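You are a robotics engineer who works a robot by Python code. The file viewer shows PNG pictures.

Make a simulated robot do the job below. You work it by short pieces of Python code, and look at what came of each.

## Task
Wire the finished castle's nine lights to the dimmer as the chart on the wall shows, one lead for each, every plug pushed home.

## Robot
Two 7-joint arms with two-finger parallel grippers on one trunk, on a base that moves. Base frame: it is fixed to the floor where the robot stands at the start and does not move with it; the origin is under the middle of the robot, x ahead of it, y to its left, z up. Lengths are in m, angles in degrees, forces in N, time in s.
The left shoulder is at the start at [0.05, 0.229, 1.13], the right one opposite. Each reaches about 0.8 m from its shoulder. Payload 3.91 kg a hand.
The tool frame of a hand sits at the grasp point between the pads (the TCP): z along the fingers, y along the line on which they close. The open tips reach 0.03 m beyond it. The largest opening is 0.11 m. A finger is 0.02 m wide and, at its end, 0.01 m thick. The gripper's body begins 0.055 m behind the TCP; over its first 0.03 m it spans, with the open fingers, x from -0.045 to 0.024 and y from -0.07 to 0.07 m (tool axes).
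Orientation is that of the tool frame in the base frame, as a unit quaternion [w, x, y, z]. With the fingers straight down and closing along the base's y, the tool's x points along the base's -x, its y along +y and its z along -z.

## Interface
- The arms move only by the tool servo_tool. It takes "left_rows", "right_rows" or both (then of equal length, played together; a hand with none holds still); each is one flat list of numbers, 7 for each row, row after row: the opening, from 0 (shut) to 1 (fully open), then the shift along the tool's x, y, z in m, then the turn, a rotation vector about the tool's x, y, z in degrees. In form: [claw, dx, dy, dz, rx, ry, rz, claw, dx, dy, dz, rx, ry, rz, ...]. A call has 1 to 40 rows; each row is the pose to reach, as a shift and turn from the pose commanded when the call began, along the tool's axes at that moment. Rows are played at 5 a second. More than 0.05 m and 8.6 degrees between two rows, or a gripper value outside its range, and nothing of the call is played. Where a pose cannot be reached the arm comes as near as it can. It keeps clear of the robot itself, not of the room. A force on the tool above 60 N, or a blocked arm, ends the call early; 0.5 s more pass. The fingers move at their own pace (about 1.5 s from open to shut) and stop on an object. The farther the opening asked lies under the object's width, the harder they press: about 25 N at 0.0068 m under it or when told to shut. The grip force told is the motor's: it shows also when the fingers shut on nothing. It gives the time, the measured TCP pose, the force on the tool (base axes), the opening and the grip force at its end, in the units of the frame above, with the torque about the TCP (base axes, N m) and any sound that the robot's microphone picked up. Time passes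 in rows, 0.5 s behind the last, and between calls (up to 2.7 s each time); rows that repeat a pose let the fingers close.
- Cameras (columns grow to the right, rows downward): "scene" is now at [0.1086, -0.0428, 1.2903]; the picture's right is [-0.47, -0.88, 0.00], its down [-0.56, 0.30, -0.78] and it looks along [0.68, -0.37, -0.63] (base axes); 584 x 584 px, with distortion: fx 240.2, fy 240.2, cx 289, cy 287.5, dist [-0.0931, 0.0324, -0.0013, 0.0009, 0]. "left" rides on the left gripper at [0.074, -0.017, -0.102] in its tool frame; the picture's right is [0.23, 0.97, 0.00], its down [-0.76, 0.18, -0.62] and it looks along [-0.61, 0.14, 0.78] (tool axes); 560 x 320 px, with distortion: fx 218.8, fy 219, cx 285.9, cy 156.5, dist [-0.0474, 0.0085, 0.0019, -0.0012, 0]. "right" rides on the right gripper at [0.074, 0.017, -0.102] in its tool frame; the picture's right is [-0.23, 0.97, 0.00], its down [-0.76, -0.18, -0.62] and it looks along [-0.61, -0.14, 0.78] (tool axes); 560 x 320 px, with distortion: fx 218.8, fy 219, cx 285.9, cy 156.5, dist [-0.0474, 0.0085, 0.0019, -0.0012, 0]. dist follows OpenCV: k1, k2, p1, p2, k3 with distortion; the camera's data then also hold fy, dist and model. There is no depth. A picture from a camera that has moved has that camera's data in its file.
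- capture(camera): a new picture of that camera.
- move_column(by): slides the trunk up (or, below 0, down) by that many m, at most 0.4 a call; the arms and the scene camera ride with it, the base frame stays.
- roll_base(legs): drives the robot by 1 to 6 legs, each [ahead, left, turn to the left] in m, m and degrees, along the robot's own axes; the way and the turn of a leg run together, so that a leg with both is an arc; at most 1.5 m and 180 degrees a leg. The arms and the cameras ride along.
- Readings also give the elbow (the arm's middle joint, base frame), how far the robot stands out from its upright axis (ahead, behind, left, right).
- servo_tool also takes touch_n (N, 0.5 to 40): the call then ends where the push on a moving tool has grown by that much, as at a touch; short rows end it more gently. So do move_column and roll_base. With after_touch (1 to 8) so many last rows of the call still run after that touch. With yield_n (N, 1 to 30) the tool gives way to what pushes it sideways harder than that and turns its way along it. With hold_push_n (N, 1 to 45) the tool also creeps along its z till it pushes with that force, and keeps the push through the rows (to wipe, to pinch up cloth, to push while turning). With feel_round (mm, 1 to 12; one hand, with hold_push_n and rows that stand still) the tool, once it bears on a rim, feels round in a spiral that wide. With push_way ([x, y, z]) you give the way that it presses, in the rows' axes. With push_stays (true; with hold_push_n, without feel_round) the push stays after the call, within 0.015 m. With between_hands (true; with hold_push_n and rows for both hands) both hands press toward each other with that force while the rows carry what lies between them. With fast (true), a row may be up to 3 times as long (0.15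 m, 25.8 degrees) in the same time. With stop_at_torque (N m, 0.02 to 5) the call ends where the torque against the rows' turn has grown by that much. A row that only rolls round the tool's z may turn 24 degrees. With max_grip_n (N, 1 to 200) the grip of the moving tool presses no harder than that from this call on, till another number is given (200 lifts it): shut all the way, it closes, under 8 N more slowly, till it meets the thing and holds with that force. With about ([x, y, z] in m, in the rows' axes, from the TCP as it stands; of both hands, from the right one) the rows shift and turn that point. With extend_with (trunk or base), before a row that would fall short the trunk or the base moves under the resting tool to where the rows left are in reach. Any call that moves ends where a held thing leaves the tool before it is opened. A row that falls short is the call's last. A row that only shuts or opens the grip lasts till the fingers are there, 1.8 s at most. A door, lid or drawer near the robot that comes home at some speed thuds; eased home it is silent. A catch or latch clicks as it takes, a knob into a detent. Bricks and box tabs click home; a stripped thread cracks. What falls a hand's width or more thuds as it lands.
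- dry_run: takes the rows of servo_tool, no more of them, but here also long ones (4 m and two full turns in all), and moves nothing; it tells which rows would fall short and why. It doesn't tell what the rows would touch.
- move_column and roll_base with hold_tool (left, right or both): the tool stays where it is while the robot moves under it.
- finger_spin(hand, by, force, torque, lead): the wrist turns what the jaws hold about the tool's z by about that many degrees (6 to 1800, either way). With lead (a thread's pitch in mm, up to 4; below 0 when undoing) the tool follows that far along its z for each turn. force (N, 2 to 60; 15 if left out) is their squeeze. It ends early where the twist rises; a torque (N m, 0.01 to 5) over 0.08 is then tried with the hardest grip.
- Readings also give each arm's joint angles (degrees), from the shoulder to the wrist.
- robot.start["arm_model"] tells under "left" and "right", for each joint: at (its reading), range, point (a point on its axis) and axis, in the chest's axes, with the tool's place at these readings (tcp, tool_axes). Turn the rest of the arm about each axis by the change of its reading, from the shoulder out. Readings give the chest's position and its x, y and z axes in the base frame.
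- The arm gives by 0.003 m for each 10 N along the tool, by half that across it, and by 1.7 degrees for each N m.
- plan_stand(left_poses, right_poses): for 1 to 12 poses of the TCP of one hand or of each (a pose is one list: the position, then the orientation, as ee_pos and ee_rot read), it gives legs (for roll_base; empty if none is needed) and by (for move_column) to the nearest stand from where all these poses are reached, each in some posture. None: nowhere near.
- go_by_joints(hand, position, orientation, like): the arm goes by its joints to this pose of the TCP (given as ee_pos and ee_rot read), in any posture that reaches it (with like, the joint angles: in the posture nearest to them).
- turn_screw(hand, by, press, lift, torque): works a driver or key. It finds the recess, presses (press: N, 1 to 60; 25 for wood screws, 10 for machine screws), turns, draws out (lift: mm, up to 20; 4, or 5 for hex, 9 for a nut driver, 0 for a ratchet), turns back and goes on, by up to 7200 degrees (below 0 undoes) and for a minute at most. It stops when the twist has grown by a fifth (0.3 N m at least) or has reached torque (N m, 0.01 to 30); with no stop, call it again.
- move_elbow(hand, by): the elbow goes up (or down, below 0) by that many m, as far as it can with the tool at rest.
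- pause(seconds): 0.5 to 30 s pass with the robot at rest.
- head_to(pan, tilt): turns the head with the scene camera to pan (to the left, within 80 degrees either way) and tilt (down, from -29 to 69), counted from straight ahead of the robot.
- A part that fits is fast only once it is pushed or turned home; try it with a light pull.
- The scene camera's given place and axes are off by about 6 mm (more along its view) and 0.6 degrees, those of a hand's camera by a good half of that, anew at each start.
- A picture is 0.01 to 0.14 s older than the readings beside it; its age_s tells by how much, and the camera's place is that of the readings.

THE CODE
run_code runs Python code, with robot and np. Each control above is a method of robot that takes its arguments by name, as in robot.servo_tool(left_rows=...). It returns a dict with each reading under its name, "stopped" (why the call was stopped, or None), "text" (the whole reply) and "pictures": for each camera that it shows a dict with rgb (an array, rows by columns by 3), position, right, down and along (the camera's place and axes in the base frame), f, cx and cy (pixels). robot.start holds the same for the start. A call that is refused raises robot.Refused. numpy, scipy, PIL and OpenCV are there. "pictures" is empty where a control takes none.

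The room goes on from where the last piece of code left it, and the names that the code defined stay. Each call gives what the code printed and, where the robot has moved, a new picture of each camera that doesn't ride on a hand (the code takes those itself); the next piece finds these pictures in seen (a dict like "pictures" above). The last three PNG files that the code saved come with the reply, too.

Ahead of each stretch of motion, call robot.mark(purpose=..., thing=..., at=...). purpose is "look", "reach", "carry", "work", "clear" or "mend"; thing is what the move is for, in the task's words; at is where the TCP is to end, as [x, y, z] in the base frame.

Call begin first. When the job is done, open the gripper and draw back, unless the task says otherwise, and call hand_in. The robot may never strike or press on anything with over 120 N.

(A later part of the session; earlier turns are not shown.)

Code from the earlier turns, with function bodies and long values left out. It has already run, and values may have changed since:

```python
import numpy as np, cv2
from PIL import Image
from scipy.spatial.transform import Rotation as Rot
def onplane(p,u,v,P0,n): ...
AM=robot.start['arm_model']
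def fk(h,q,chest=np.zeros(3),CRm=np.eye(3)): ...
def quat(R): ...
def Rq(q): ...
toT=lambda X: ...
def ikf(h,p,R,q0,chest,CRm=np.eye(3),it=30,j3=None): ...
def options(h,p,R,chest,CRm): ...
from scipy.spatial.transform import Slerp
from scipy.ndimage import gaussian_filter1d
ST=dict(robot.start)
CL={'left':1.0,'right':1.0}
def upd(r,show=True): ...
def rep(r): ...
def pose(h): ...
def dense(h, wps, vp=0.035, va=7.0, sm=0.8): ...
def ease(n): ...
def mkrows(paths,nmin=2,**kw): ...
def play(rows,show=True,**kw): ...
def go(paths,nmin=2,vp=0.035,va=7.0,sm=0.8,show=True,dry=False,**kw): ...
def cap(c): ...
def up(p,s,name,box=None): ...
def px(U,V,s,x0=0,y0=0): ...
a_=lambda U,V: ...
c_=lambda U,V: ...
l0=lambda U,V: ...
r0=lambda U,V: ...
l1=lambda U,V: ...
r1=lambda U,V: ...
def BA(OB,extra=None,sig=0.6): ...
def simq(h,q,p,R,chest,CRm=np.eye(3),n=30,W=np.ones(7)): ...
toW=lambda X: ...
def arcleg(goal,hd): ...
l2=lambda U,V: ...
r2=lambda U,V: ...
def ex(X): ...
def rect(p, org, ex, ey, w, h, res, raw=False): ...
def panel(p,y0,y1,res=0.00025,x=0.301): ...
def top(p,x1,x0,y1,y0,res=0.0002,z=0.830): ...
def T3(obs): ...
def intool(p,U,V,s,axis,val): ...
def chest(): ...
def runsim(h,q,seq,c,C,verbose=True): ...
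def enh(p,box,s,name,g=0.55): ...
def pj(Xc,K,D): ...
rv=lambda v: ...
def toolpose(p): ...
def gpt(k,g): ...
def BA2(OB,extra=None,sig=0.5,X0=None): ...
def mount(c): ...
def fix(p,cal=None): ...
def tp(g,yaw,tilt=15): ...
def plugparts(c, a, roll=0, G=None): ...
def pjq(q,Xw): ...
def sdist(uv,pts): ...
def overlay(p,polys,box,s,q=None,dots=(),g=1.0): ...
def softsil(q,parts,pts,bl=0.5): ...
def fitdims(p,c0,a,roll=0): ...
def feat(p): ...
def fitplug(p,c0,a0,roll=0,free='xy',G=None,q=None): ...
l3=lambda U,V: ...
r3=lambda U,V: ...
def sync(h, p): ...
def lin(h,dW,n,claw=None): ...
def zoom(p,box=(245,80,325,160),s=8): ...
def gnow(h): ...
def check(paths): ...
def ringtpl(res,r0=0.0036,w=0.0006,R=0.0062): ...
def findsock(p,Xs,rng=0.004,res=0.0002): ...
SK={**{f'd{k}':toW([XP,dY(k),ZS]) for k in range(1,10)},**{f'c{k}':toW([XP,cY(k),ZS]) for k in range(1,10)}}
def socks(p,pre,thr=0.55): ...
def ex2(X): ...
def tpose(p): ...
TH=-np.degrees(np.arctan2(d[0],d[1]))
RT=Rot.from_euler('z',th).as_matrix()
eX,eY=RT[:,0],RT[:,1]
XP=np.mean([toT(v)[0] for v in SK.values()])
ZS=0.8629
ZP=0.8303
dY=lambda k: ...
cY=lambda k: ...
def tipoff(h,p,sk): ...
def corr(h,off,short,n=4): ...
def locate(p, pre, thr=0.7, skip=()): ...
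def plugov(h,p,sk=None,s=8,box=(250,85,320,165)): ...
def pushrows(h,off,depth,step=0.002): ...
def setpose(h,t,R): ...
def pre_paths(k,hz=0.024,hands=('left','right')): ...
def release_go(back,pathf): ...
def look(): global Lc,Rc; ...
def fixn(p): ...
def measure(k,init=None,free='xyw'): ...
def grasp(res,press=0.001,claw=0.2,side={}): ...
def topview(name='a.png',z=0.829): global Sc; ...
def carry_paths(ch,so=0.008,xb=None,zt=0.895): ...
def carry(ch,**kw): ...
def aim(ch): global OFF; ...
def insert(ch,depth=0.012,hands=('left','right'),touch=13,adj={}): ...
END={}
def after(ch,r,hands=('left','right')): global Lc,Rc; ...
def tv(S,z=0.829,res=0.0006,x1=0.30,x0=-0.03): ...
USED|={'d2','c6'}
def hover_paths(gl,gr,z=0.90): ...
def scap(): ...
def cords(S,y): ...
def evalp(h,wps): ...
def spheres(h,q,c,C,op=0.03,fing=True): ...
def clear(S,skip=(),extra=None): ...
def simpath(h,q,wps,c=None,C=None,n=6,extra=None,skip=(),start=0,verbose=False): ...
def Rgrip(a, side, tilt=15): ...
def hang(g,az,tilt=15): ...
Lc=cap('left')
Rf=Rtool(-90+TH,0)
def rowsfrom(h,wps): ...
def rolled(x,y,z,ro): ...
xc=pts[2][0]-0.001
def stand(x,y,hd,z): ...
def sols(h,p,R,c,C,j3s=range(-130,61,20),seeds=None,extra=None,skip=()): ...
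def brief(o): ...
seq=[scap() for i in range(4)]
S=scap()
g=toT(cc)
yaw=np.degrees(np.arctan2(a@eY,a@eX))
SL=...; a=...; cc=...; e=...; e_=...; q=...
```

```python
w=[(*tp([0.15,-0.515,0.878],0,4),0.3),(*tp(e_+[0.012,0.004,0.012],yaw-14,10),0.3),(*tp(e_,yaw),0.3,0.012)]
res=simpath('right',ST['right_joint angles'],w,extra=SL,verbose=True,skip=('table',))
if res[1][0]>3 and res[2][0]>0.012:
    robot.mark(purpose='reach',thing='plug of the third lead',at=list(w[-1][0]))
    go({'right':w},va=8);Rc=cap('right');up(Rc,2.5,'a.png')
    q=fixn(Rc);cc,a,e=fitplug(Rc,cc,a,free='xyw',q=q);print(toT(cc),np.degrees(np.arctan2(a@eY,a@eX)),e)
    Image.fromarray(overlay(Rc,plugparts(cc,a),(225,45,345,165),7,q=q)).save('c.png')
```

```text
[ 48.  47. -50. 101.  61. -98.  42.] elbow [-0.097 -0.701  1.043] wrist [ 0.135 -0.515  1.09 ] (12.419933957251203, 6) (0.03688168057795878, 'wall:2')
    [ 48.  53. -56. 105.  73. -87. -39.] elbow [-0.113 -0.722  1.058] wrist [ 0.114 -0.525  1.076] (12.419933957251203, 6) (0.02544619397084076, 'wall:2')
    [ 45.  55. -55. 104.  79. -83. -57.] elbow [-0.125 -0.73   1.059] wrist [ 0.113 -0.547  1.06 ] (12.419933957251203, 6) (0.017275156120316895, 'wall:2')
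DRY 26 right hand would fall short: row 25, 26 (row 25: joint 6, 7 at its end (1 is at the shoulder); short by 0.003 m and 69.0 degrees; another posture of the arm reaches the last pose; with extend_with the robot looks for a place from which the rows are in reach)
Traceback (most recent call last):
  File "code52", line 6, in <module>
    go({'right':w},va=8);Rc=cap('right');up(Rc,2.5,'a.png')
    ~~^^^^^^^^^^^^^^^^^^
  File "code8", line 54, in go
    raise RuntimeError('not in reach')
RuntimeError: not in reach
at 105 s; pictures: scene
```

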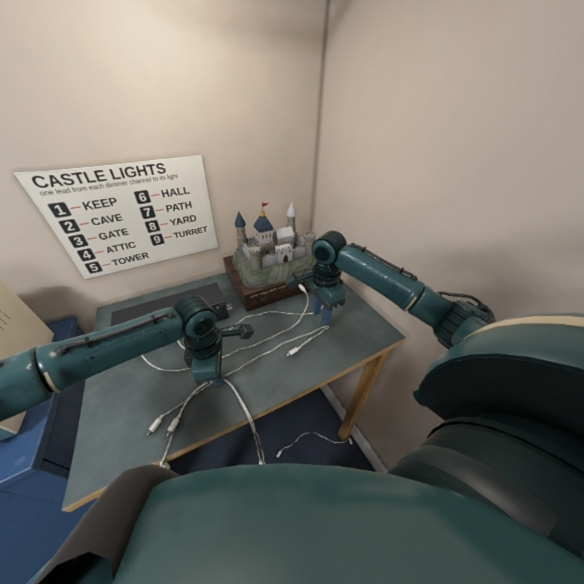

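```python
def dense(h,wps,vp=0.035,va=7.0,sm=0.8):
    p0,R0=pose(h);W=[(p0,R0,CL[h])]+[tuple(w) for w in wps]
    T=[0]
    for a,b in zip(W[:-1],W[1:]):
        ang=np.degrees(Rot.from_matrix(a[1].T@b[1]).magnitude())
        v=b[3] if len(b)>3 else vp
        T.append(T[-1]+max(np.linalg.norm(np.array(b[0])-a[0])/v,ang/va,0.3))
    T=np.array(T);t=np.linspace(0,T[-1],400)
    Pp=np.array([np.interp(t,T,[w[0][i] for w in W]) for i in range(3)]).T
    r_=(Rot.from_matrix(R0).inv()*Slerp(T,Rot.from_matrix([w[1] for w in W]))(t)).as_rotvec()
    for i in range(1,400):
        n=np.linalg.norm(r_[i])
        if n>1e-6:
            alt=r_[i]*(1-2*np.pi/n)
            if np.linalg.norm(alt-r_[i-1])<np.linalg.norm(r_[i]-r_[i-1]): r_[i]=alt
    c=np.interp(t,T,[w[2] for w in W])
    X=np.c_[c,(Pp-p0)@R0,np.degrees(r_)]
    if len(W)>2 and sm>0:
        sg=min(sm/T[-1]*400,60);n=399
        Xe=np.r_[2*X[0]-X[n:0:-1],X,2*X[-1]-X[-2:-n-2:-1]]
        X=gaussian_filter1d(Xe,sg,axis=0)[n:n+400]
    X[:,0]=X[:,0].clip(0,1)
    return X,T[-1]
go({'right':w},va=8);Rc=cap('right');up(Rc,2.5,'a.png')
q=fixn(Rc);cc,a,e=fitplug(Rc,cc,a,free='xyw',q=q);print(toT(cc),np.degrees(np.arctan2(a@eY,a@eX)),e)
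Image.fromarray(overlay(Rc,plugparts(cc,a),(225,45,345,165),7,q=q)).save('c.png')
```

```text
t 114.0 stopped: None
  extra {"right joints allow a turn about the tool's z of": [230.0, -110.0]}
  left [0.5688, -0.2594, 0.8528] F [-1.6, -0.5, 4.1] op 0.0022 25.0 q [ 74.   6. -95.  81.  75. -80. 147.] elb [0.5079, 0.03, 1.0954]
  right [0.5361, -0.4636, 0.8771] F [-0.7, -0.5, 0.2] op 0.0328 0.1 q [ 46.  56. -55. 104.  79. -83. -57.] elb [0.2803, -0.667, 1.0572]
[ 0.109  -0.487   0.8303] 99.39639719556602 0.1642327435969557
at 114 s; pictures: scene, a.png, c.png
```

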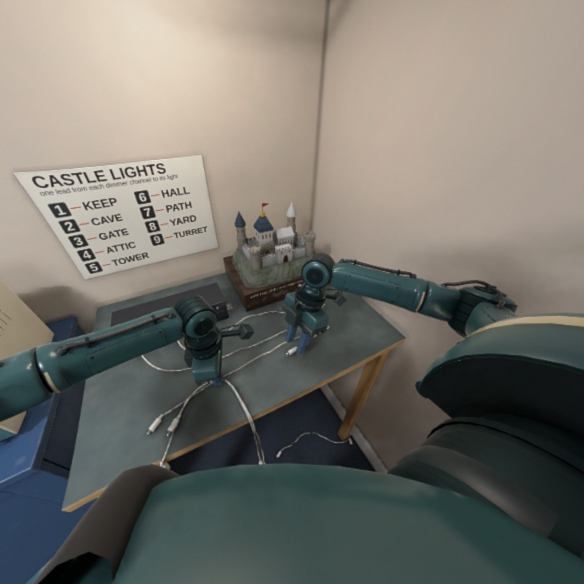

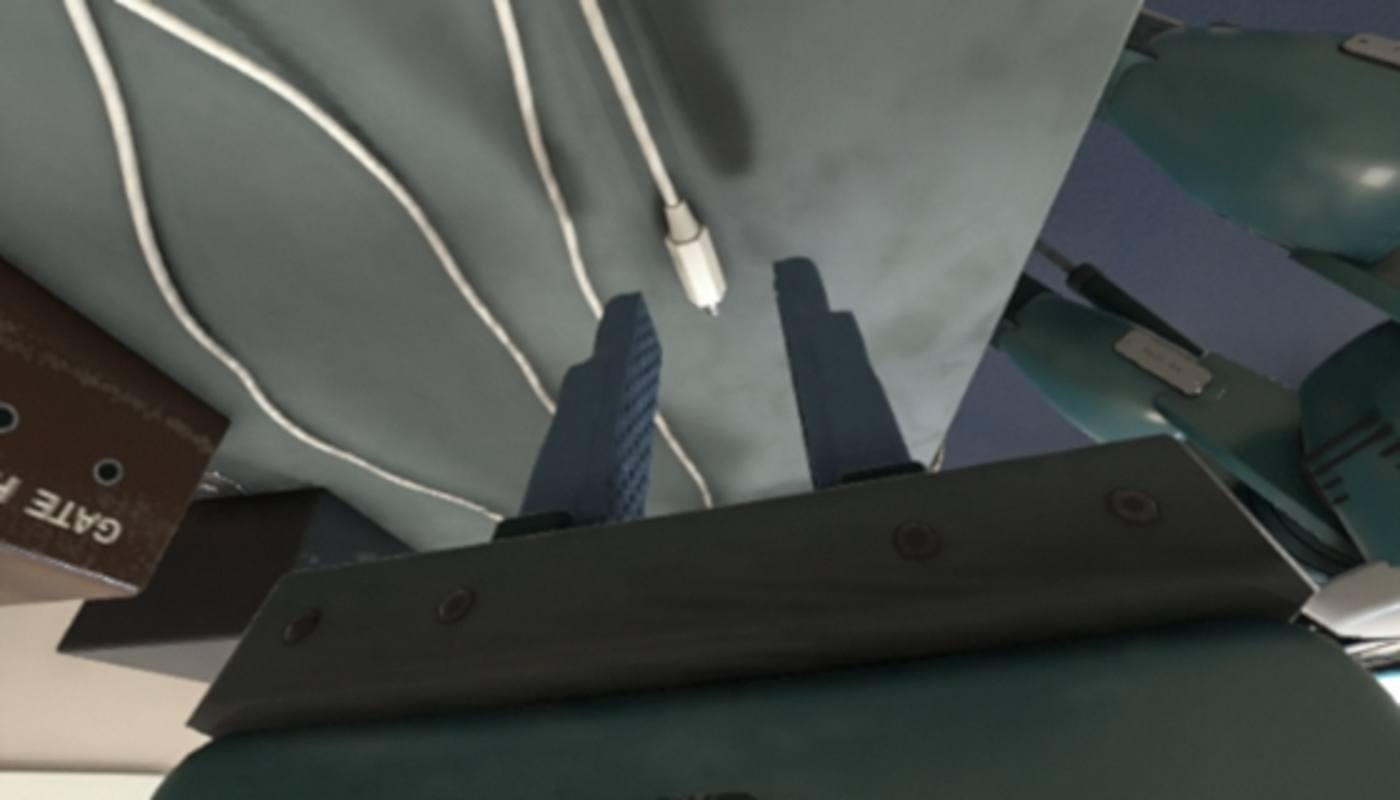

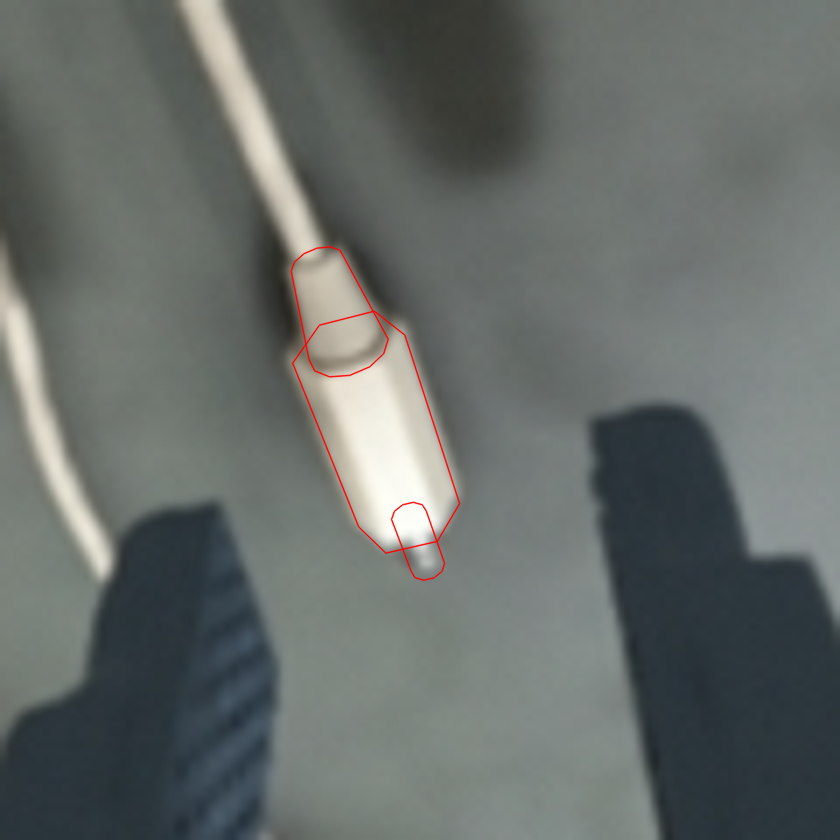

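```python
Rc=cap('right');print(locate(Rc,'c',0.75,skip=USED));q=fixn(Rc);c2,a2,e=fitplug(Rc,cc,a,free='xyw',q=q);yaw=np.degrees(np.arctan2(a2@eY,a2@eX));print(toT(c2),yaw,e)
assert np.linalg.norm(c2-cc)<0.004 and e<0.22
setpose('right',*tpose(Rc))
robot.mark(purpose='reach',thing='plug of the third lead',at=list(tp(toT(c2),yaw)[0]))
grasp({'right':(toT(c2),yaw)},press=0.0006,claw=0.22)
Rg=cap('right');Image.fromarray(plugov('right',Rg)).save('b.png')
def carry1(h,sk,yaw0,so=0.008,zt=0.895,tilt=15,name=''):
    g=gnow(h);y=toT(SK[sk])[1];e=np.array([XP-0.0235-so,y,ZS-0.0002])
    w=[(*tp(g+[0.002,0,0.028],yaw0,tilt),0,0.02),(*tp([g[0]+0.55*(0.24-g[0]),g[1]+0.55*(y-g[1]),zt],yaw0*0.5,tilt),0),(*tp([e[0]-0.016,y,ZS+0.022],yaw0*0.04,tilt),0),(*tp(e+[-0.004,0,0.002],0,tilt),0,0.014),(*tp(e,0,tilt),0,0.006)]
    return w
def other(h):
    o='left' if h=='right' else 'right';c,C=chest();return spheres(o,np.array(ST[o+'_joint angles']),c,C)
def safe(h,w,skip=('table','dimmer','cbase'),mincl=0.01,verbose=False):
    res=simpath(h,ST[h+'_joint angles'],w,extra=other(h),skip=skip,verbose=verbose);print(h,res[0].round(),res[1:]);assert res[1][0]>0.5 and res[2][0]>mincl
def aim1(h,sk,name='c.png'):
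    global Lc,Rc
    p=cap(h)
    if h=='left': Lc=p
    else: Rc=p
    lo=locate(p,sk[0],skip=USED);o=tipoff(h,p,sk);OFF[h]=o[0];setpose(h,*tpose(p));print(h,lo,'off',(o[0]*1000).round(1),'axis',o[1].round(3),'F',(np.array(ST[h+'_ft_force'])@RT).round(1))
    up(p,2.5,'a.png');Image.fromarray(np.hstack([plugov(h,p,sk),zoom(p,(250,85,320,165))])).save(name)
if 0.0095<ST['right_opening']<0.012:
    w=carry1('right','c5',yaw);safe('right',w)
    robot.mark(purpose='carry',thing='plug for YARD',at=list(w[-1][0]))
    go({'right':w},sm=0.7);aim1('right','c5')
```

```text
(['c1'], array([-0.1, -0.6, -1.2]), np.float64(0.0310313536288902))
[ 0.1098 -0.4883  0.8303] 99.80179735545752 0.16819123851411782
t 120.0 stopped: None
  extra {'left_mean force': [-1.48, -1.0, 4.27], 'right_mean force': [1.51, -0.43, 2.18], "right joints allow a turn about the tool's z of": [250.0, -110.0]}
  left [0.5688, -0.2594, 0.8528] F [-2.6, -1.0, 4.7] op 0.0022 24.6 q [ 74.   6. -95.  81.  75. -80. 147.] elb [0.5079, 0.03, 1.0954]
  right [0.545, -0.4615, 0.8516] F [1.4, -1.5, 2.7] op 0.0107 24.9 q [ 44.  53. -57.  99.  77. -82. -62.] elb [0.2872, -0.6583, 1.0505]
right [ 54.  43. -51.  74.  56. -81.  22.] ((30.33918240816797, 6), (0.016424275335133978, 'wall:2'))
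t 124.9 stopped: None
  extra {"right joints allow a turn about the tool's z of": [210.0, -200.0]}
  left [0.5689, -0.2594, 0.8528] F [-1.0, -0.5, 4.8] op 0.0022 25.1 q [ 74.   6. -95.  81.  75. -80. 147.] elb [0.5079, 0.03, 1.0954]
  right [0.6861, -0.5679, 0.883] F [0.6, -0.7, 0.3] op 0.0107 24.9 q [ 54.  42. -51.  74.  56. -80.  22.] elb [0.3415, -0.6247, 1.0547]
right (['c1', 'c2', 'c3', 'c4', 'c7', 'c9'], array([-1. , -0.4,  0.4]), np.float64(0.07248044885153604)) off [ 6.7 -1.4  2.3] axis [ 1.    -0.003 -0.003] F [ 0.7 -0.6  0.3]
at 125 s; pictures: scene, b.png, a.png, c.png
```

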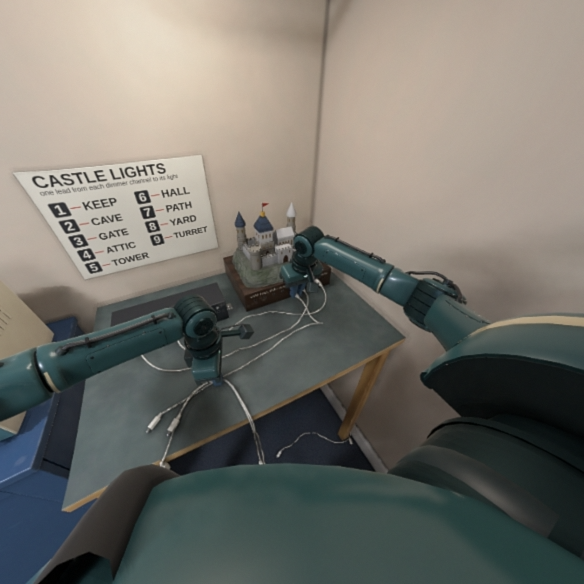

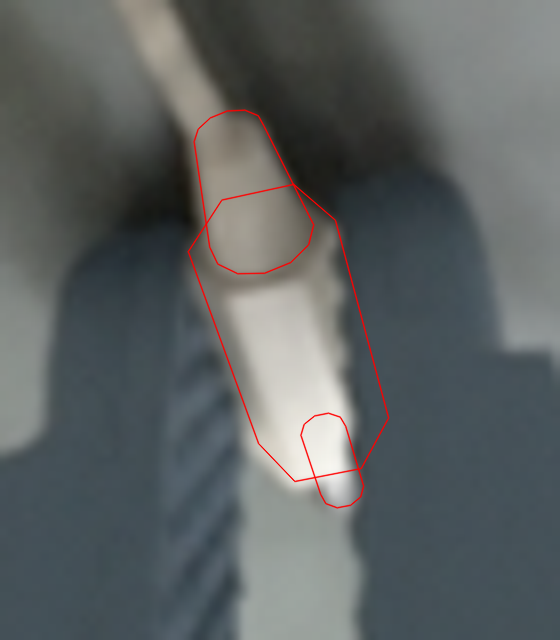

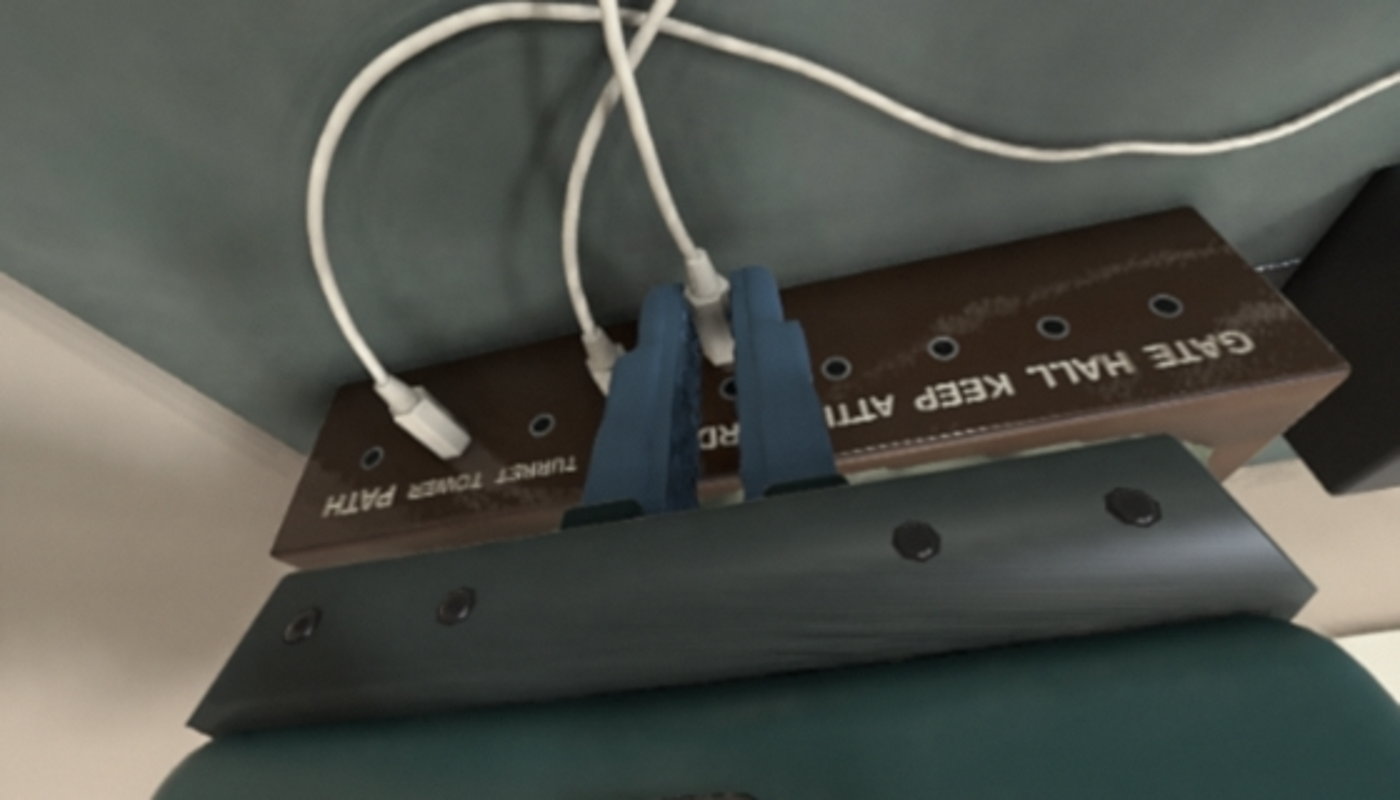

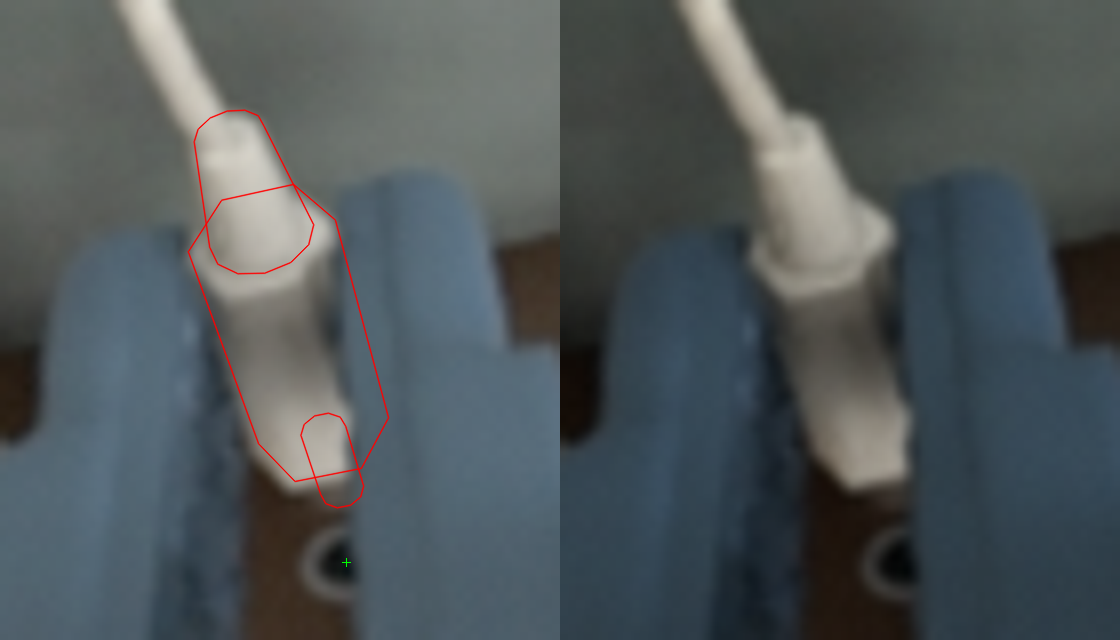

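```python
def insert1(h,sk,depth=0.012,touch=13,adj=(0,0,0),thing=None):
    p,R=pose(h);o=OFF[h]+np.array(adj);lat=RT@np.array([0,o[1],o[2]]);a=o[0]-0.002;tot=o[0]+depth;n2=9
    fw=[a*0.25,a*0.6,a]+[a+(tot-a)*(i+1)/n2 for i in range(n2)];la=[0.6,1,1]+[1]*n2
    rows=np.array([[0,*((lat*l+eX*f)@R),0,0,0] for f,l in zip(fw,la)]);END[h]=(p+lat+eX*tot,R)
    robot.mark(purpose='work',thing=thing or sk,at=list(END[h][0]))
    r=play({h:rows},touch_n=touch);aim1(h,sk)
    if r['stopped'] is None: setpose(h,*END[h])
    return r
r=insert1('right','c5',thing='plug into YARD')
```

```text
t 128.4 stopped: None
  extra {"right joints allow a turn about the tool's z of": [210.0, -190.0], 'heard': 'snap'}
  left [0.5688, -0.2593, 0.8528] F [-1.7, -1.4, 4.3] op 0.0022 24.8 q [ 74.   6. -95.  81.  75. -80. 147.] elb [0.5079, 0.03, 1.0954]
  right [0.7007, -0.5716, 0.886] F [-7.3, 2.3, -1.0] op 0.0106 24.9 q [ 57.  39. -51.  67.  56. -81.  19.] elb [0.3584, -0.6063, 1.0578]
right (['c1', 'c2', 'c3', 'c4', 'c7', 'c9'], array([-0.1, -0.1,  0.1]), np.float64(0.08370784525365593)) off [-9.  -0.2 -0. ] axis [ 1.     0.001 -0.013] F [-7.5  1.4 -1. ]
at 129 s; pictures: scene, a.png, c.png
```

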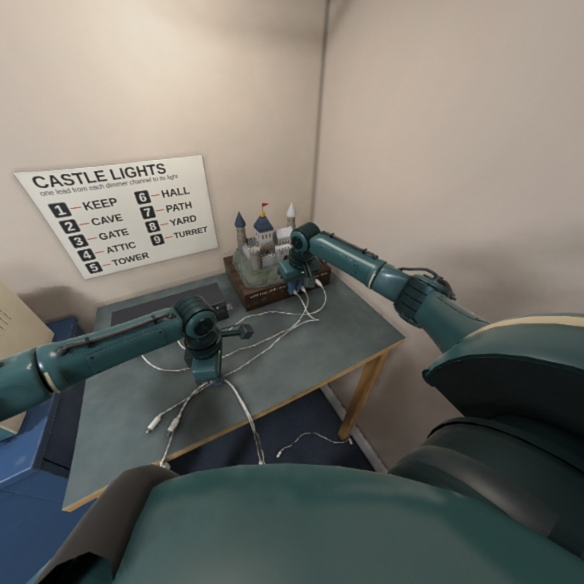

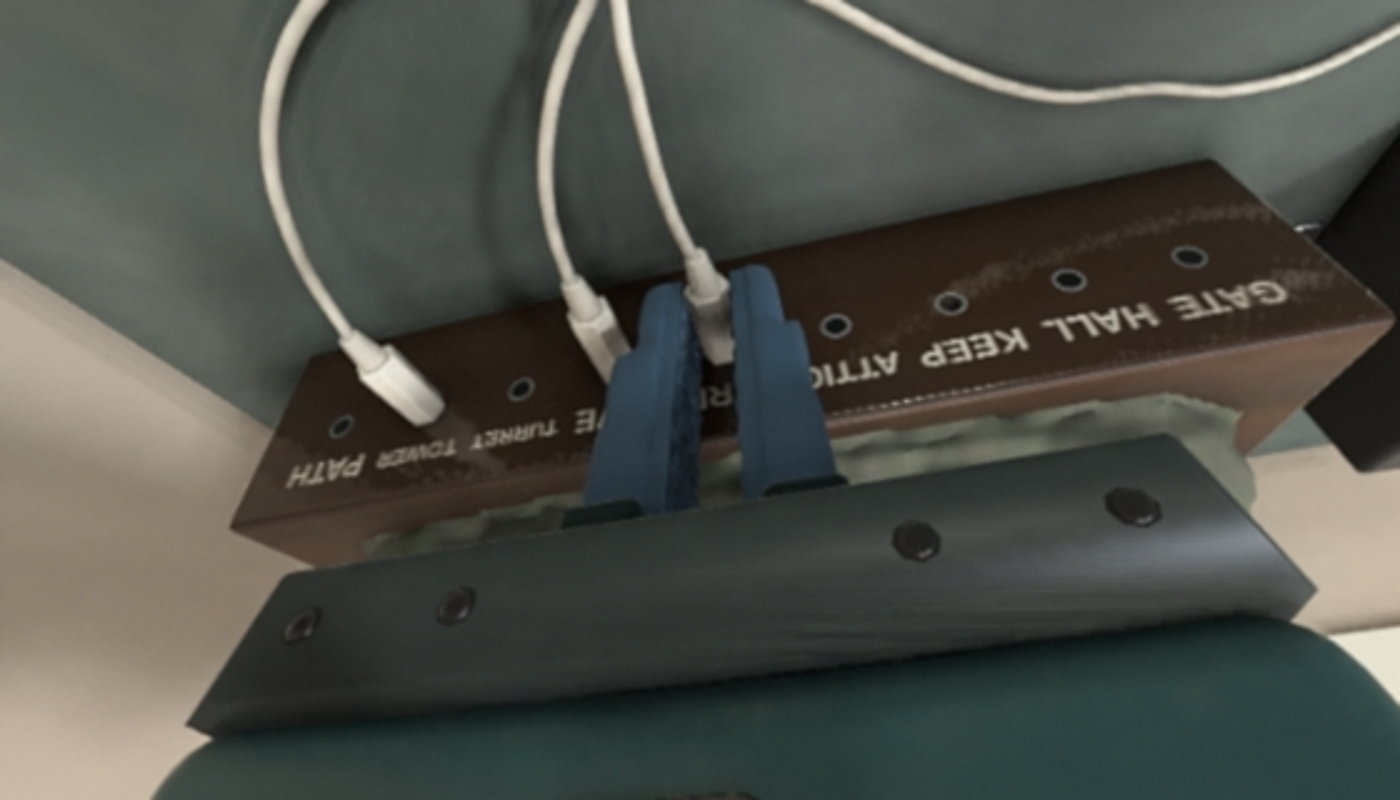

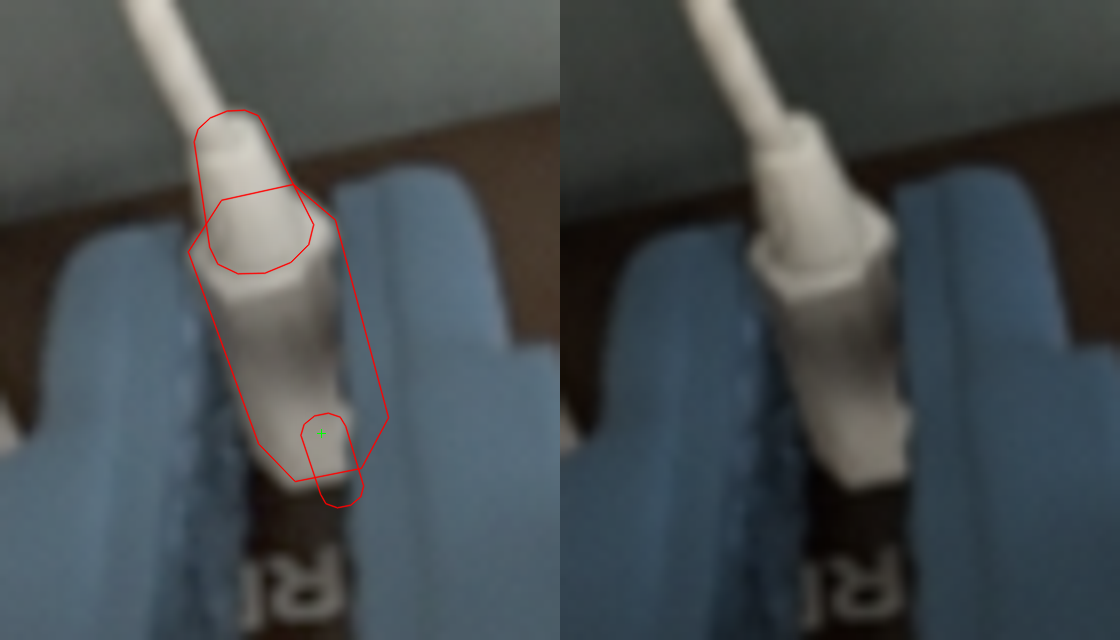

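```python
USED|={'c5'}
Lc=cap('left');enh(Lc,(250,50,370,140),10,'a.png',0.7)
S=scap();up(S,8,'b.png',(135,360,275,480))
c,C=chest();ql=np.array(ST['left_joint angles']);qr=np.array(ST['right_joint angles'])
def Rdir(az,el,roll=0):
    # fingers point to azimuth az (table frame), el below level; roll 0 = camera up
    z=RT@[np.cos(np.radians(az))*np.cos(np.radians(el)),np.sin(np.radians(az))*np.cos(np.radians(el)),-np.sin(np.radians(el))]
    y=RT@[np.sin(np.radians(az)),-np.cos(np.radians(az)),0];x=np.cross(y,z);return np.c_[x,y,z]@rv([0,0,np.radians(roll)])
for az,el,ro in((-70,10,0),(-70,10,-60),(-55,15,-90),(-70,25,-30)):
    w=[(toW([0.10,-0.30,0.95]),Rdir(-108+0.2*(az+108),80)),(toW([0.07,-0.35,1.2]),Rdir(az-15,45,ro/2)),(toW([0.07,-0.40,1.42]),Rdir(az,el,ro)),(toW([0.12,-0.44,1.45]),Rdir(az,el,ro))]
    print(az,el,ro);simpath('left',ql,w,verbose=True,skip=('table',))
for az in(90,70,45,20):
  for tl in(15,30): print(az,tl,brief(sols('right',*hang([0.12,-0.46,0.93],az,tl),c,C,seeds=[[40,40,-50,110,60,-70,-40],[20,40,-50,110,120,-60,0]])))
```

```text
-70 10 0
    [ 79.  12. -85.  91.  83. -83. 157.] elbow [0.024 0.022 1.127] wrist [ 0.106 -0.268  1.137] (14.611028327872617, 7) (0.09392119698382882, 'oven:2')
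    [ 89.  16. -60. 102.  94. -74. 182.] elbow [0.025 0.044 1.187] wrist [ 0.058 -0.216  1.334] (-9.83101826041522, 7) (0.09124059424955792, 'oven:2')
    [102.   8. -50.  96.  75. -56. 207.] elbow [0.022 0.005 1.259] wrist [ 0.006 -0.224  1.453] (-34.806214726607266, 7) (0.09124059424955792, 'oven:2')
    [106.  -1. -50.  75.  80. -54. 194.] elbow [ 0.017 -0.045  1.281] wrist [ 0.056 -0.264  1.483] (-34.806214726607266, 7) (0.09124059424955792, 'oven:2')
-70 10 -60
    [ 79.  12. -85.  91.  83. -83. 157.] elbow [0.024 0.022 1.127] wrist [ 0.106 -0.268  1.137] (14.611028327872617, 7) (0.09392119698382882, 'oven:2')
    [ 89.  16. -61. 102.  94. -74. 212.] elbow [0.025 0.045 1.188] wrist [ 0.058 -0.216  1.334] (-39.8089516828521, 7) (0.09111590098877244, 'oven:2')
    [102.   8. -50.  96.  76. -55. 267.] elbow [0.022 0.006 1.26 ] wrist [ 0.006 -0.224  1.453] (-94.96566657392691, 7) (0.09111590098877244, 'oven:2')
    [106.  -1. -50.  75.  80. -53. 254.] elbow [ 0.017 -0.044  1.282] wrist [ 0.056 -0.264  1.483] (-94.96566657392691, 7) (0.09111590098877244, 'oven:2')
-55 15 -90
    [ 79.  12. -85.  92.  83. -83. 161.] elbow [0.024 0.022 1.127] wrist [ 0.104 -0.267  1.137] (11.296166937793998, 7) (0.09370455037428709, 'oven:2')
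    [ 91.  16. -62. 108.  83. -75. 247.] elbow [0.025 0.044 1.197] wrist [ 0.024 -0.224  1.334] (-75.45554126917037, 7) (0.0900915529072318, 'oven:2')
    [106.   4. -50.  97.  62. -71. 312.] elbow [ 0.017 -0.019  1.283] wrist [-0.035 -0.25   1.469] (-139.93228788437239, 7) (0.0900915529072318, 'oven:2')
    [110.  -4. -50.  77.  64. -65. 301.] elbow [ 0.008 -0.063  1.302] wrist [ 0.015 -0.29   1.499] (-139.93228788437239, 7) (0.0900915529072318, 'oven:2')
-70 25 -30
    [ 79.  12. -85.  91.  83. -83. 157.] elbow [0.024 0.022 1.127] wrist [ 0.106 -0.268  1.137] (14.611028327872617, 7) (0.09392119698382882, 'oven:2')
    [ 89.  16. -60. 102.  94. -74. 197.] elbow [0.025 0.044 1.188] wrist [ 0.058 -0.216  1.334] (-24.823761921029046, 7) (0.0911431955290445, 'oven:2')
    [110.   5. -51.  85.  88. -69. 230.] elbow [ 0.009 -0.012  1.302] wrist [ 0.011 -0.238  1.5  ] (-57.748922173283916, 7) (0.0911431955290445, 'oven:2')
    [115.  -5. -51.  61.  91. -68. 216.] elbow [-0.004 -0.068  1.325] wrist [ 0.061 -0.278  1.53 ] (-57.748922173283916, 7) (0.0911431955290445, 'oven:2')
90 15 -130:17/0 -110:37/-1 -70:9/-1 -50:20/0 -30:33/2 -10:29/7 10:11/8
90 30 -110:8/-1 -90:18/-1 -70:27/-1 -50:36/-0 -30:41/2 -10:26/6 10:5/10
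70 15 -130:17/-2 -110:37/-3 -90:42/-3 -70:42/-3 -50:10/-2 -30:25/-1 -10:42/3 10:36/9 30:9/8
70 30 -110:12/-3 -90:22/-3 -70:31/-3 -50:36/-3 -30:36/-2 -10:36/2 10:26/12
45 15 -130:17/-3 -110:24/-4 -90:24/-4 -70:24/-4 -30:24/-3 -10:24/0 10:24/9 30:15/9
45 30 -130:17/-4 -110:20/-4 -90:15/-4 -70:4/-4 -10:9/0 10:20/12
20 15 -130:13/-2 -110:13/-3 -90:13/-3 -70:13/-3 -50:13/-2 -30:13/-0 -10:13/7 10:13/9
20 30 -130:9/-2 -110:9/-3 -90:9/-3 -70:9/-3 -50:9/-2 -30:9/-1 -10:9/6 10:9/12
at 132 s; pictures: a.png, b.png
```

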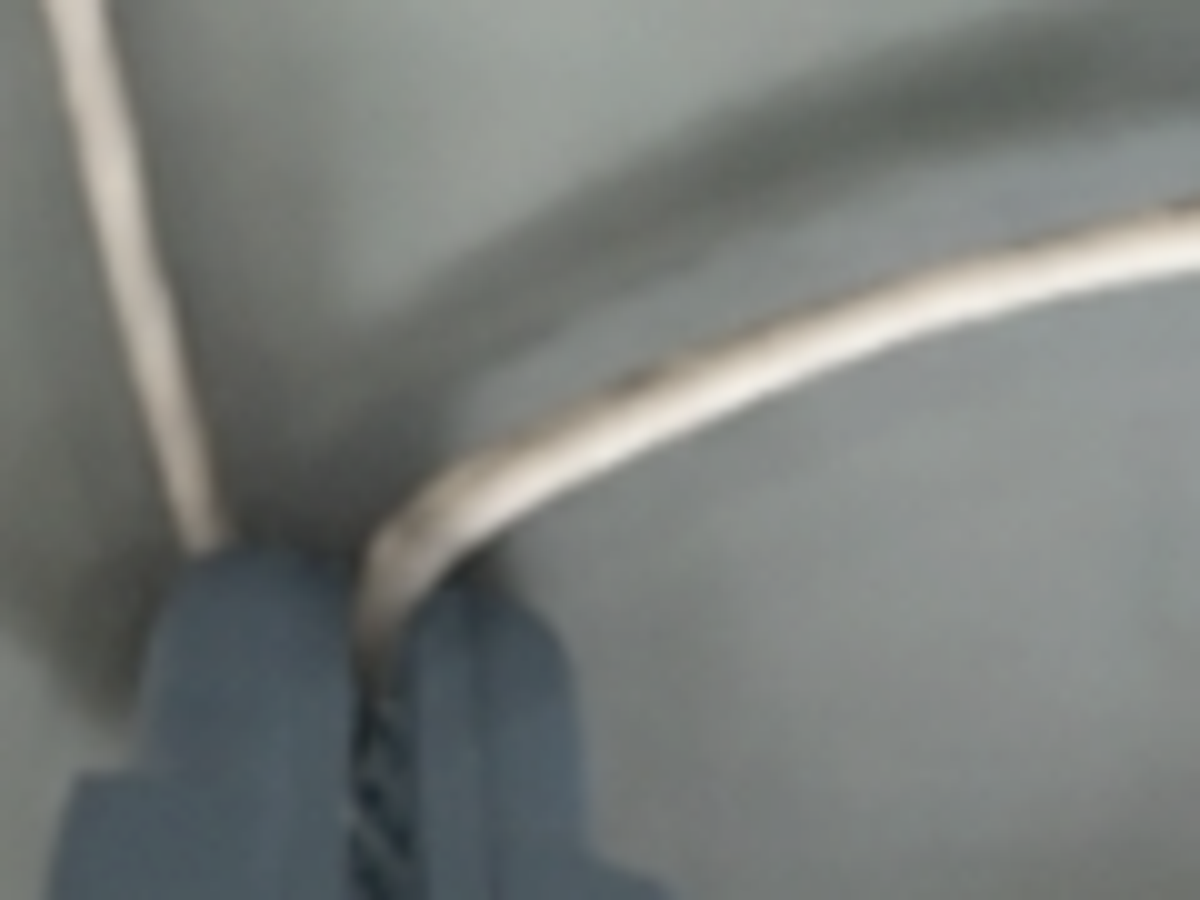

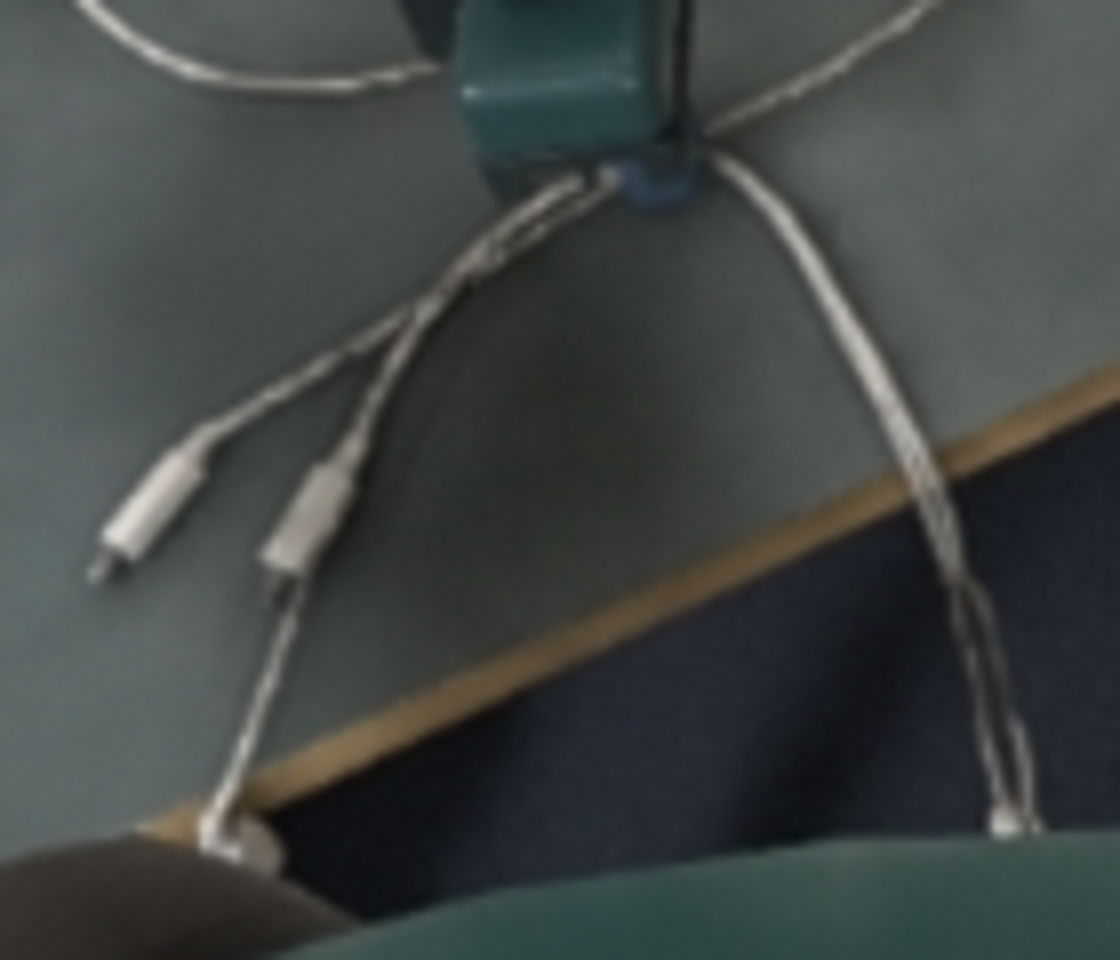

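```python
def swivel(h,q,dz,c,C):
    t,R,pts,_=fk(h,q,c,C);z0=pts[3][2];best=q
    for sgn in(1,-1):
        qq=q.copy()
        for i in range(120):
            qq,e,p2=ikf(h,t,R,qq,c,C,j3=qq[2]+sgn*1.0)
            if (p2[3][2]-z0)*np.sign(dz)<-0.004: break
            if (p2[3][2]-z0)*np.sign(dz)>=abs(dz): return qq
    return best
g=gnow('right')
for hp in([0.15,-0.38,0.93],[0.18,-0.36,0.93]):
 for az,tl in((75,25),(60,25)):
  for de in(0,-0.05):
    q=swivel('right',qr,de,c,C) if de else qr
    p1,R1_=hang(hp,az,tl);pre=p1-R1_[:,2]*0.09
    w=[tp(g+[-0.012,0,0.035],0),(pre+[0,0,0.0]+RT@[0.02,-0.02,0.01],Slerp([0,1],Rot.from_matrix([tp(g,0)[1],R1_]))(0.6).as_matrix()),(pre,R1_),(p1,R1_)]
    qq,mm,cl=simpath('right',q,w,skip=('cbase',),start=6);print(hp,az,tl,de,q.round(),qq.round(),mm,cl)
for ro in(40,70):
    w=[(toW([0.10,-0.30,0.95]),Rdir(-108,85)),(toW([0.07,-0.33,1.2]),Rdir(-85,45,ro/2)),(toW([0.07,-0.35,1.42]),Rdir(-65,10,ro)),(toW([0.14,-0.37,1.45]),Rdir(-60,10,ro))]
    print(ro);simpath('left',ql,w,verbose=True,skip=('table',))
```

```text
[0.15, -0.38, 0.93] 75 25 0 [ 57.  39. -51.  67.  56. -81.  19.] [ 19.  39. -20. 102.  95. -63. 123.] (16.409160358845185, 6) (0.025315221729764727, 'castle:9')
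[0.15, -0.38, 0.93] 75 25 -0.05 [ 47.  28. -24.  67.  36. -91.   9.] [  21.  -11.   25.  102.   52. -112.  109.] (-13.703304627493708, 6) (0.025332763134519022, 'castle:9')
[0.15, -0.38, 0.93] 60 25 0 [ 57.  39. -51.  67.  56. -81.  19.] [ 12.  41. -20. 113.  80. -49. 142.] (20.964882676387177, 6) (0.01156182794130274, 'wall:2')
[0.15, -0.38, 0.93] 60 25 -0.05 [ 47.  28. -24.  67.  36. -91.   9.] [  14.  -17.   25.  113.   45. -103.  114.] (-10.447857064419296, 6) (0.025332763134519022, 'castle:9')
[0.18, -0.36, 0.93] 75 25 0 [ 57.  39. -51.  67.  56. -81.  19.] [ 24.  32. -21.  96.  90. -66. 123.] (15.985624610803058, 6) (0.025315221729764727, 'castle:9')
[0.18, -0.36, 0.93] 75 25 -0.05 [ 47.  28. -24.  67.  36. -91.   9.] [  25.  -11.   22.   96.   49. -108.  109.] (-10.20762910858349, 6) (0.025332763134519022, 'castle:9')
[0.18, -0.36, 0.93] 60 25 0 [ 57.  39. -51.  67.  56. -81.  19.] [ 17.  33. -20. 107.  75. -54. 141.] (20.57176618818059, 6) (0.025315221729764727, 'castle:9')
[0.18, -0.36, 0.93] 60 25 -0.05 [ 47.  28. -24.  67.  36. -91.   9.] [ 18. -17.  22. 107.  42. -99. 114.] (-7.224806047756417, 6) (0.025332763134519022, 'castle:9')
40
    [ 81.   9. -87.  89.  84. -87. 151.] elbow [0.028 0.006 1.136] wrist [ 0.105 -0.284  1.139] (21.210469646632504, 7) (0.10026778473735924, 'oven:2')
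    [ 88.  19. -59. 105.  96. -74. 161.] elbow [0.02  0.062 1.185] wrist [ 0.058 -0.196  1.334] (11.160994536369628, 7) (0.09351367247651642, 'oven:2')
    [102.  16. -49. 103.  75. -59. 172.] elbow [0.014 0.048 1.259] wrist [-0.009 -0.18   1.453] (0.06516563842839673, 7) (0.09351367247651642, 'oven:2')
    [106.   9. -51.  85.  75. -57. 164.] elbow [0.015 0.012 1.28 ] wrist [ 0.046 -0.208  1.483] (0.06516563842839673, 7) (0.09351367247651642, 'oven:2')
70
    [ 81.   9. -87.  89.  84. -87. 151.] elbow [0.028 0.006 1.136] wrist [ 0.105 -0.284  1.139] (21.210469646632504, 7) (0.10026778473735924, 'oven:2')
    [ 88.  19. -59. 105.  96. -74. 146.] elbow [0.02  0.062 1.185] wrist [ 0.058 -0.196  1.334] (21.210469646632504, 7) (0.09386017836289605, 'oven:2')
    [102.  16. -49. 103.  75. -58. 142.] elbow [0.014 0.049 1.26 ] wrist [-0.009 -0.18   1.453] (21.210469646632504, 7) (0.09386017836289605, 'oven:2')
    [106.  10. -51.  85.  75. -57. 134.] elbow [0.015 0.013 1.281] wrist [ 0.046 -0.208  1.483] (21.210469646632504, 7) (0.09386017836289605, 'oven:2')
at 132 s; pictures: none, as the robot has not moved
```

```python
HP=np.array([0.165,-0.375,0.93]);p1,R1_=hang(HP,72,25);pre=p1-R1_[:,2]*0.10
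setpose('left',np.array(ST['left_ee_pos'])-[0,0,0.002],Rq(ST['left_ee_rot']));gl=toT(pose('left')[0])
wl=[(toW(gl+[0,0,0.025]),pose('left')[1],0,0.008),(toW([0.10,-0.30,0.96]),Rdir(-106,85,4),0,0.022),(toW([0.07,-0.33,1.2]),Rdir(-85,45,35),0,0.028),(toW([0.07,-0.35,1.43]),Rdir(-65,10,70),0,0.025),(toW([0.155,-0.36,1.45]),Rdir(-60,10,70),0,0.012)]
g=gnow('right')-[0.002,0,0];Rm=Slerp([0,1],Rot.from_matrix([tp(g,0)[1],R1_]))(0.75).as_matrix()
wr=[(*tp(g+[-0.006,0,0.022],0),0.2,0.018),(*tp(g+[-0.025,0.005,0.05],0),0.2,0.025),(pre+RT@[0.055,-0.035,0.0],Rm,0.25)]
print(simpath('right',qr,wr,skip=('cbase',),start=6))
def release_rows(h,b,paths,**kw):
    p,R=pose(h);pre_=(-eX*b)@R;setpose(h,p-eX*b,R);CL[h]=0.2
    rows=mkrows(paths,**kw);rows[h][:,1:4]+=pre_
    for k in rows:
        head=[[0,*pre_,0,0,0],[0.2,*pre_,0,0,0]] if k==h else [[CL[k],0,0,0,0,0,0]]*2
        rows[k]=np.vstack([head,rows[k]])
    return rows
def playc(rows,**kw):
    d=robot.dry_run(**{h+'_rows':[float(x) for x in v.ravel()] for h,v in rows.items()});assert 'every row is in reach' in d['text'],d['text']
    return play(rows,**kw)
rows=release_rows('right',0.002,{'left':wl,'right':wr},sm=0.9);print(len(rows['left']))
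robot.mark(purpose='mend',thing='two caught leads, lifted to hang',at=list(wl[-1][0]))
playc(rows);Rc=cap('right');up(Rc,2.5,'a.png')
```

```text
(array([ 37.8756,  44.5709, -20.0433,  83.8888,  97.3123, -89.4823,  95.6808]), (17.050819276098636, 6), (0.02462269888564892, 'castle:9'))
36
t 140.8 stopped: None
  extra {"left joints allow a turn about the tool's z of": [300.0, -40.0], "right joints allow a turn about the tool's z of": [80.0, -260.0]}
  left [0.6002, -0.3306, 1.4479] F [1.0, 0.1, 0.4] op 0.0022 24.8 q [104.  10. -50.  84.  75. -57. 131.] elb [0.5079, 0.0609, 1.2769]
  right [0.6155, -0.4881, 0.9813] F [0.5, 0.8, -1.4] op 0.0269 0.0 q [ 38.  45. -20.  84.  97. -89.  95.] elb [0.2959, -0.6326, 1.0193]
at 141 s; pictures: scene, a.png
```

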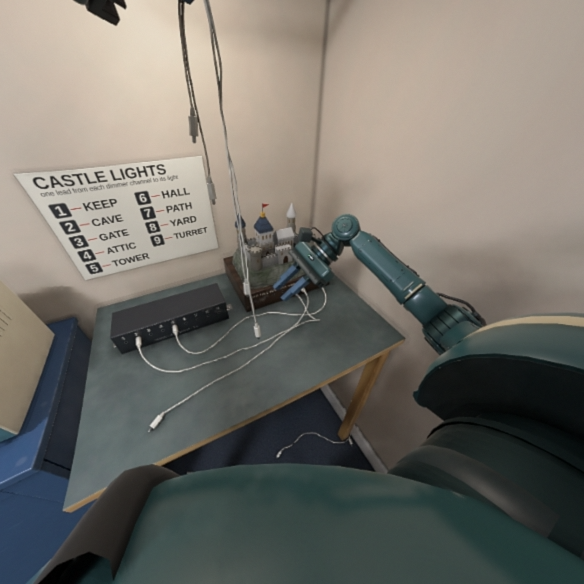

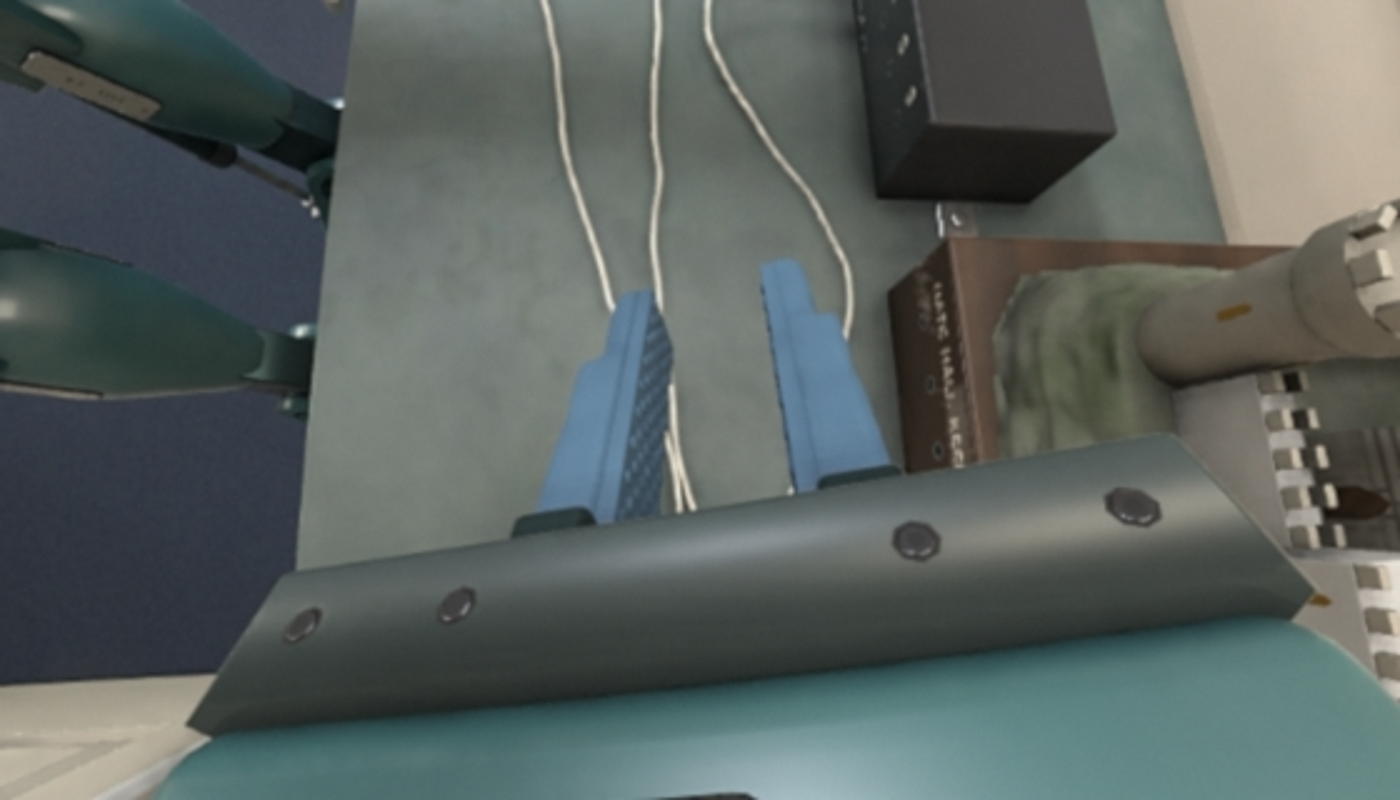

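```python
S=scap();up(S,6,'b.png',(170,250,330,360));q=fix(S)
pl,Rl=pose('left');print('left tip',toT(pl+Rl[:,2]*0.023),'x dir',Rl[:,0]@RT)
for x in(0.10,0.12,0.14,0.16,0.18): print(x,toT(onplane(q,257,331,toW([x,0,0]),eX)),toT(onplane(q,247,288,toW([x,0,0]),eX)))
```

```text
left tip [ 0.1638 -0.3784  1.4439] x dir [-0.7838 -0.5245  0.3326]
0.1 [ 0.1    -0.3968  0.9648] [ 0.1    -0.3871  1.084 ]
0.12 [ 0.12   -0.4029  0.9408] [ 0.12   -0.3927  1.0675]
0.14 [ 0.14   -0.4091  0.9168] [ 0.14   -0.3983  1.0509]
0.16 [ 0.16   -0.4153  0.8928] [ 0.16   -0.4038  1.0343]
0.18 [ 0.18   -0.4214  0.8688] [ 0.18   -0.4094  1.0178]
at 144 s; pictures: b.png
```

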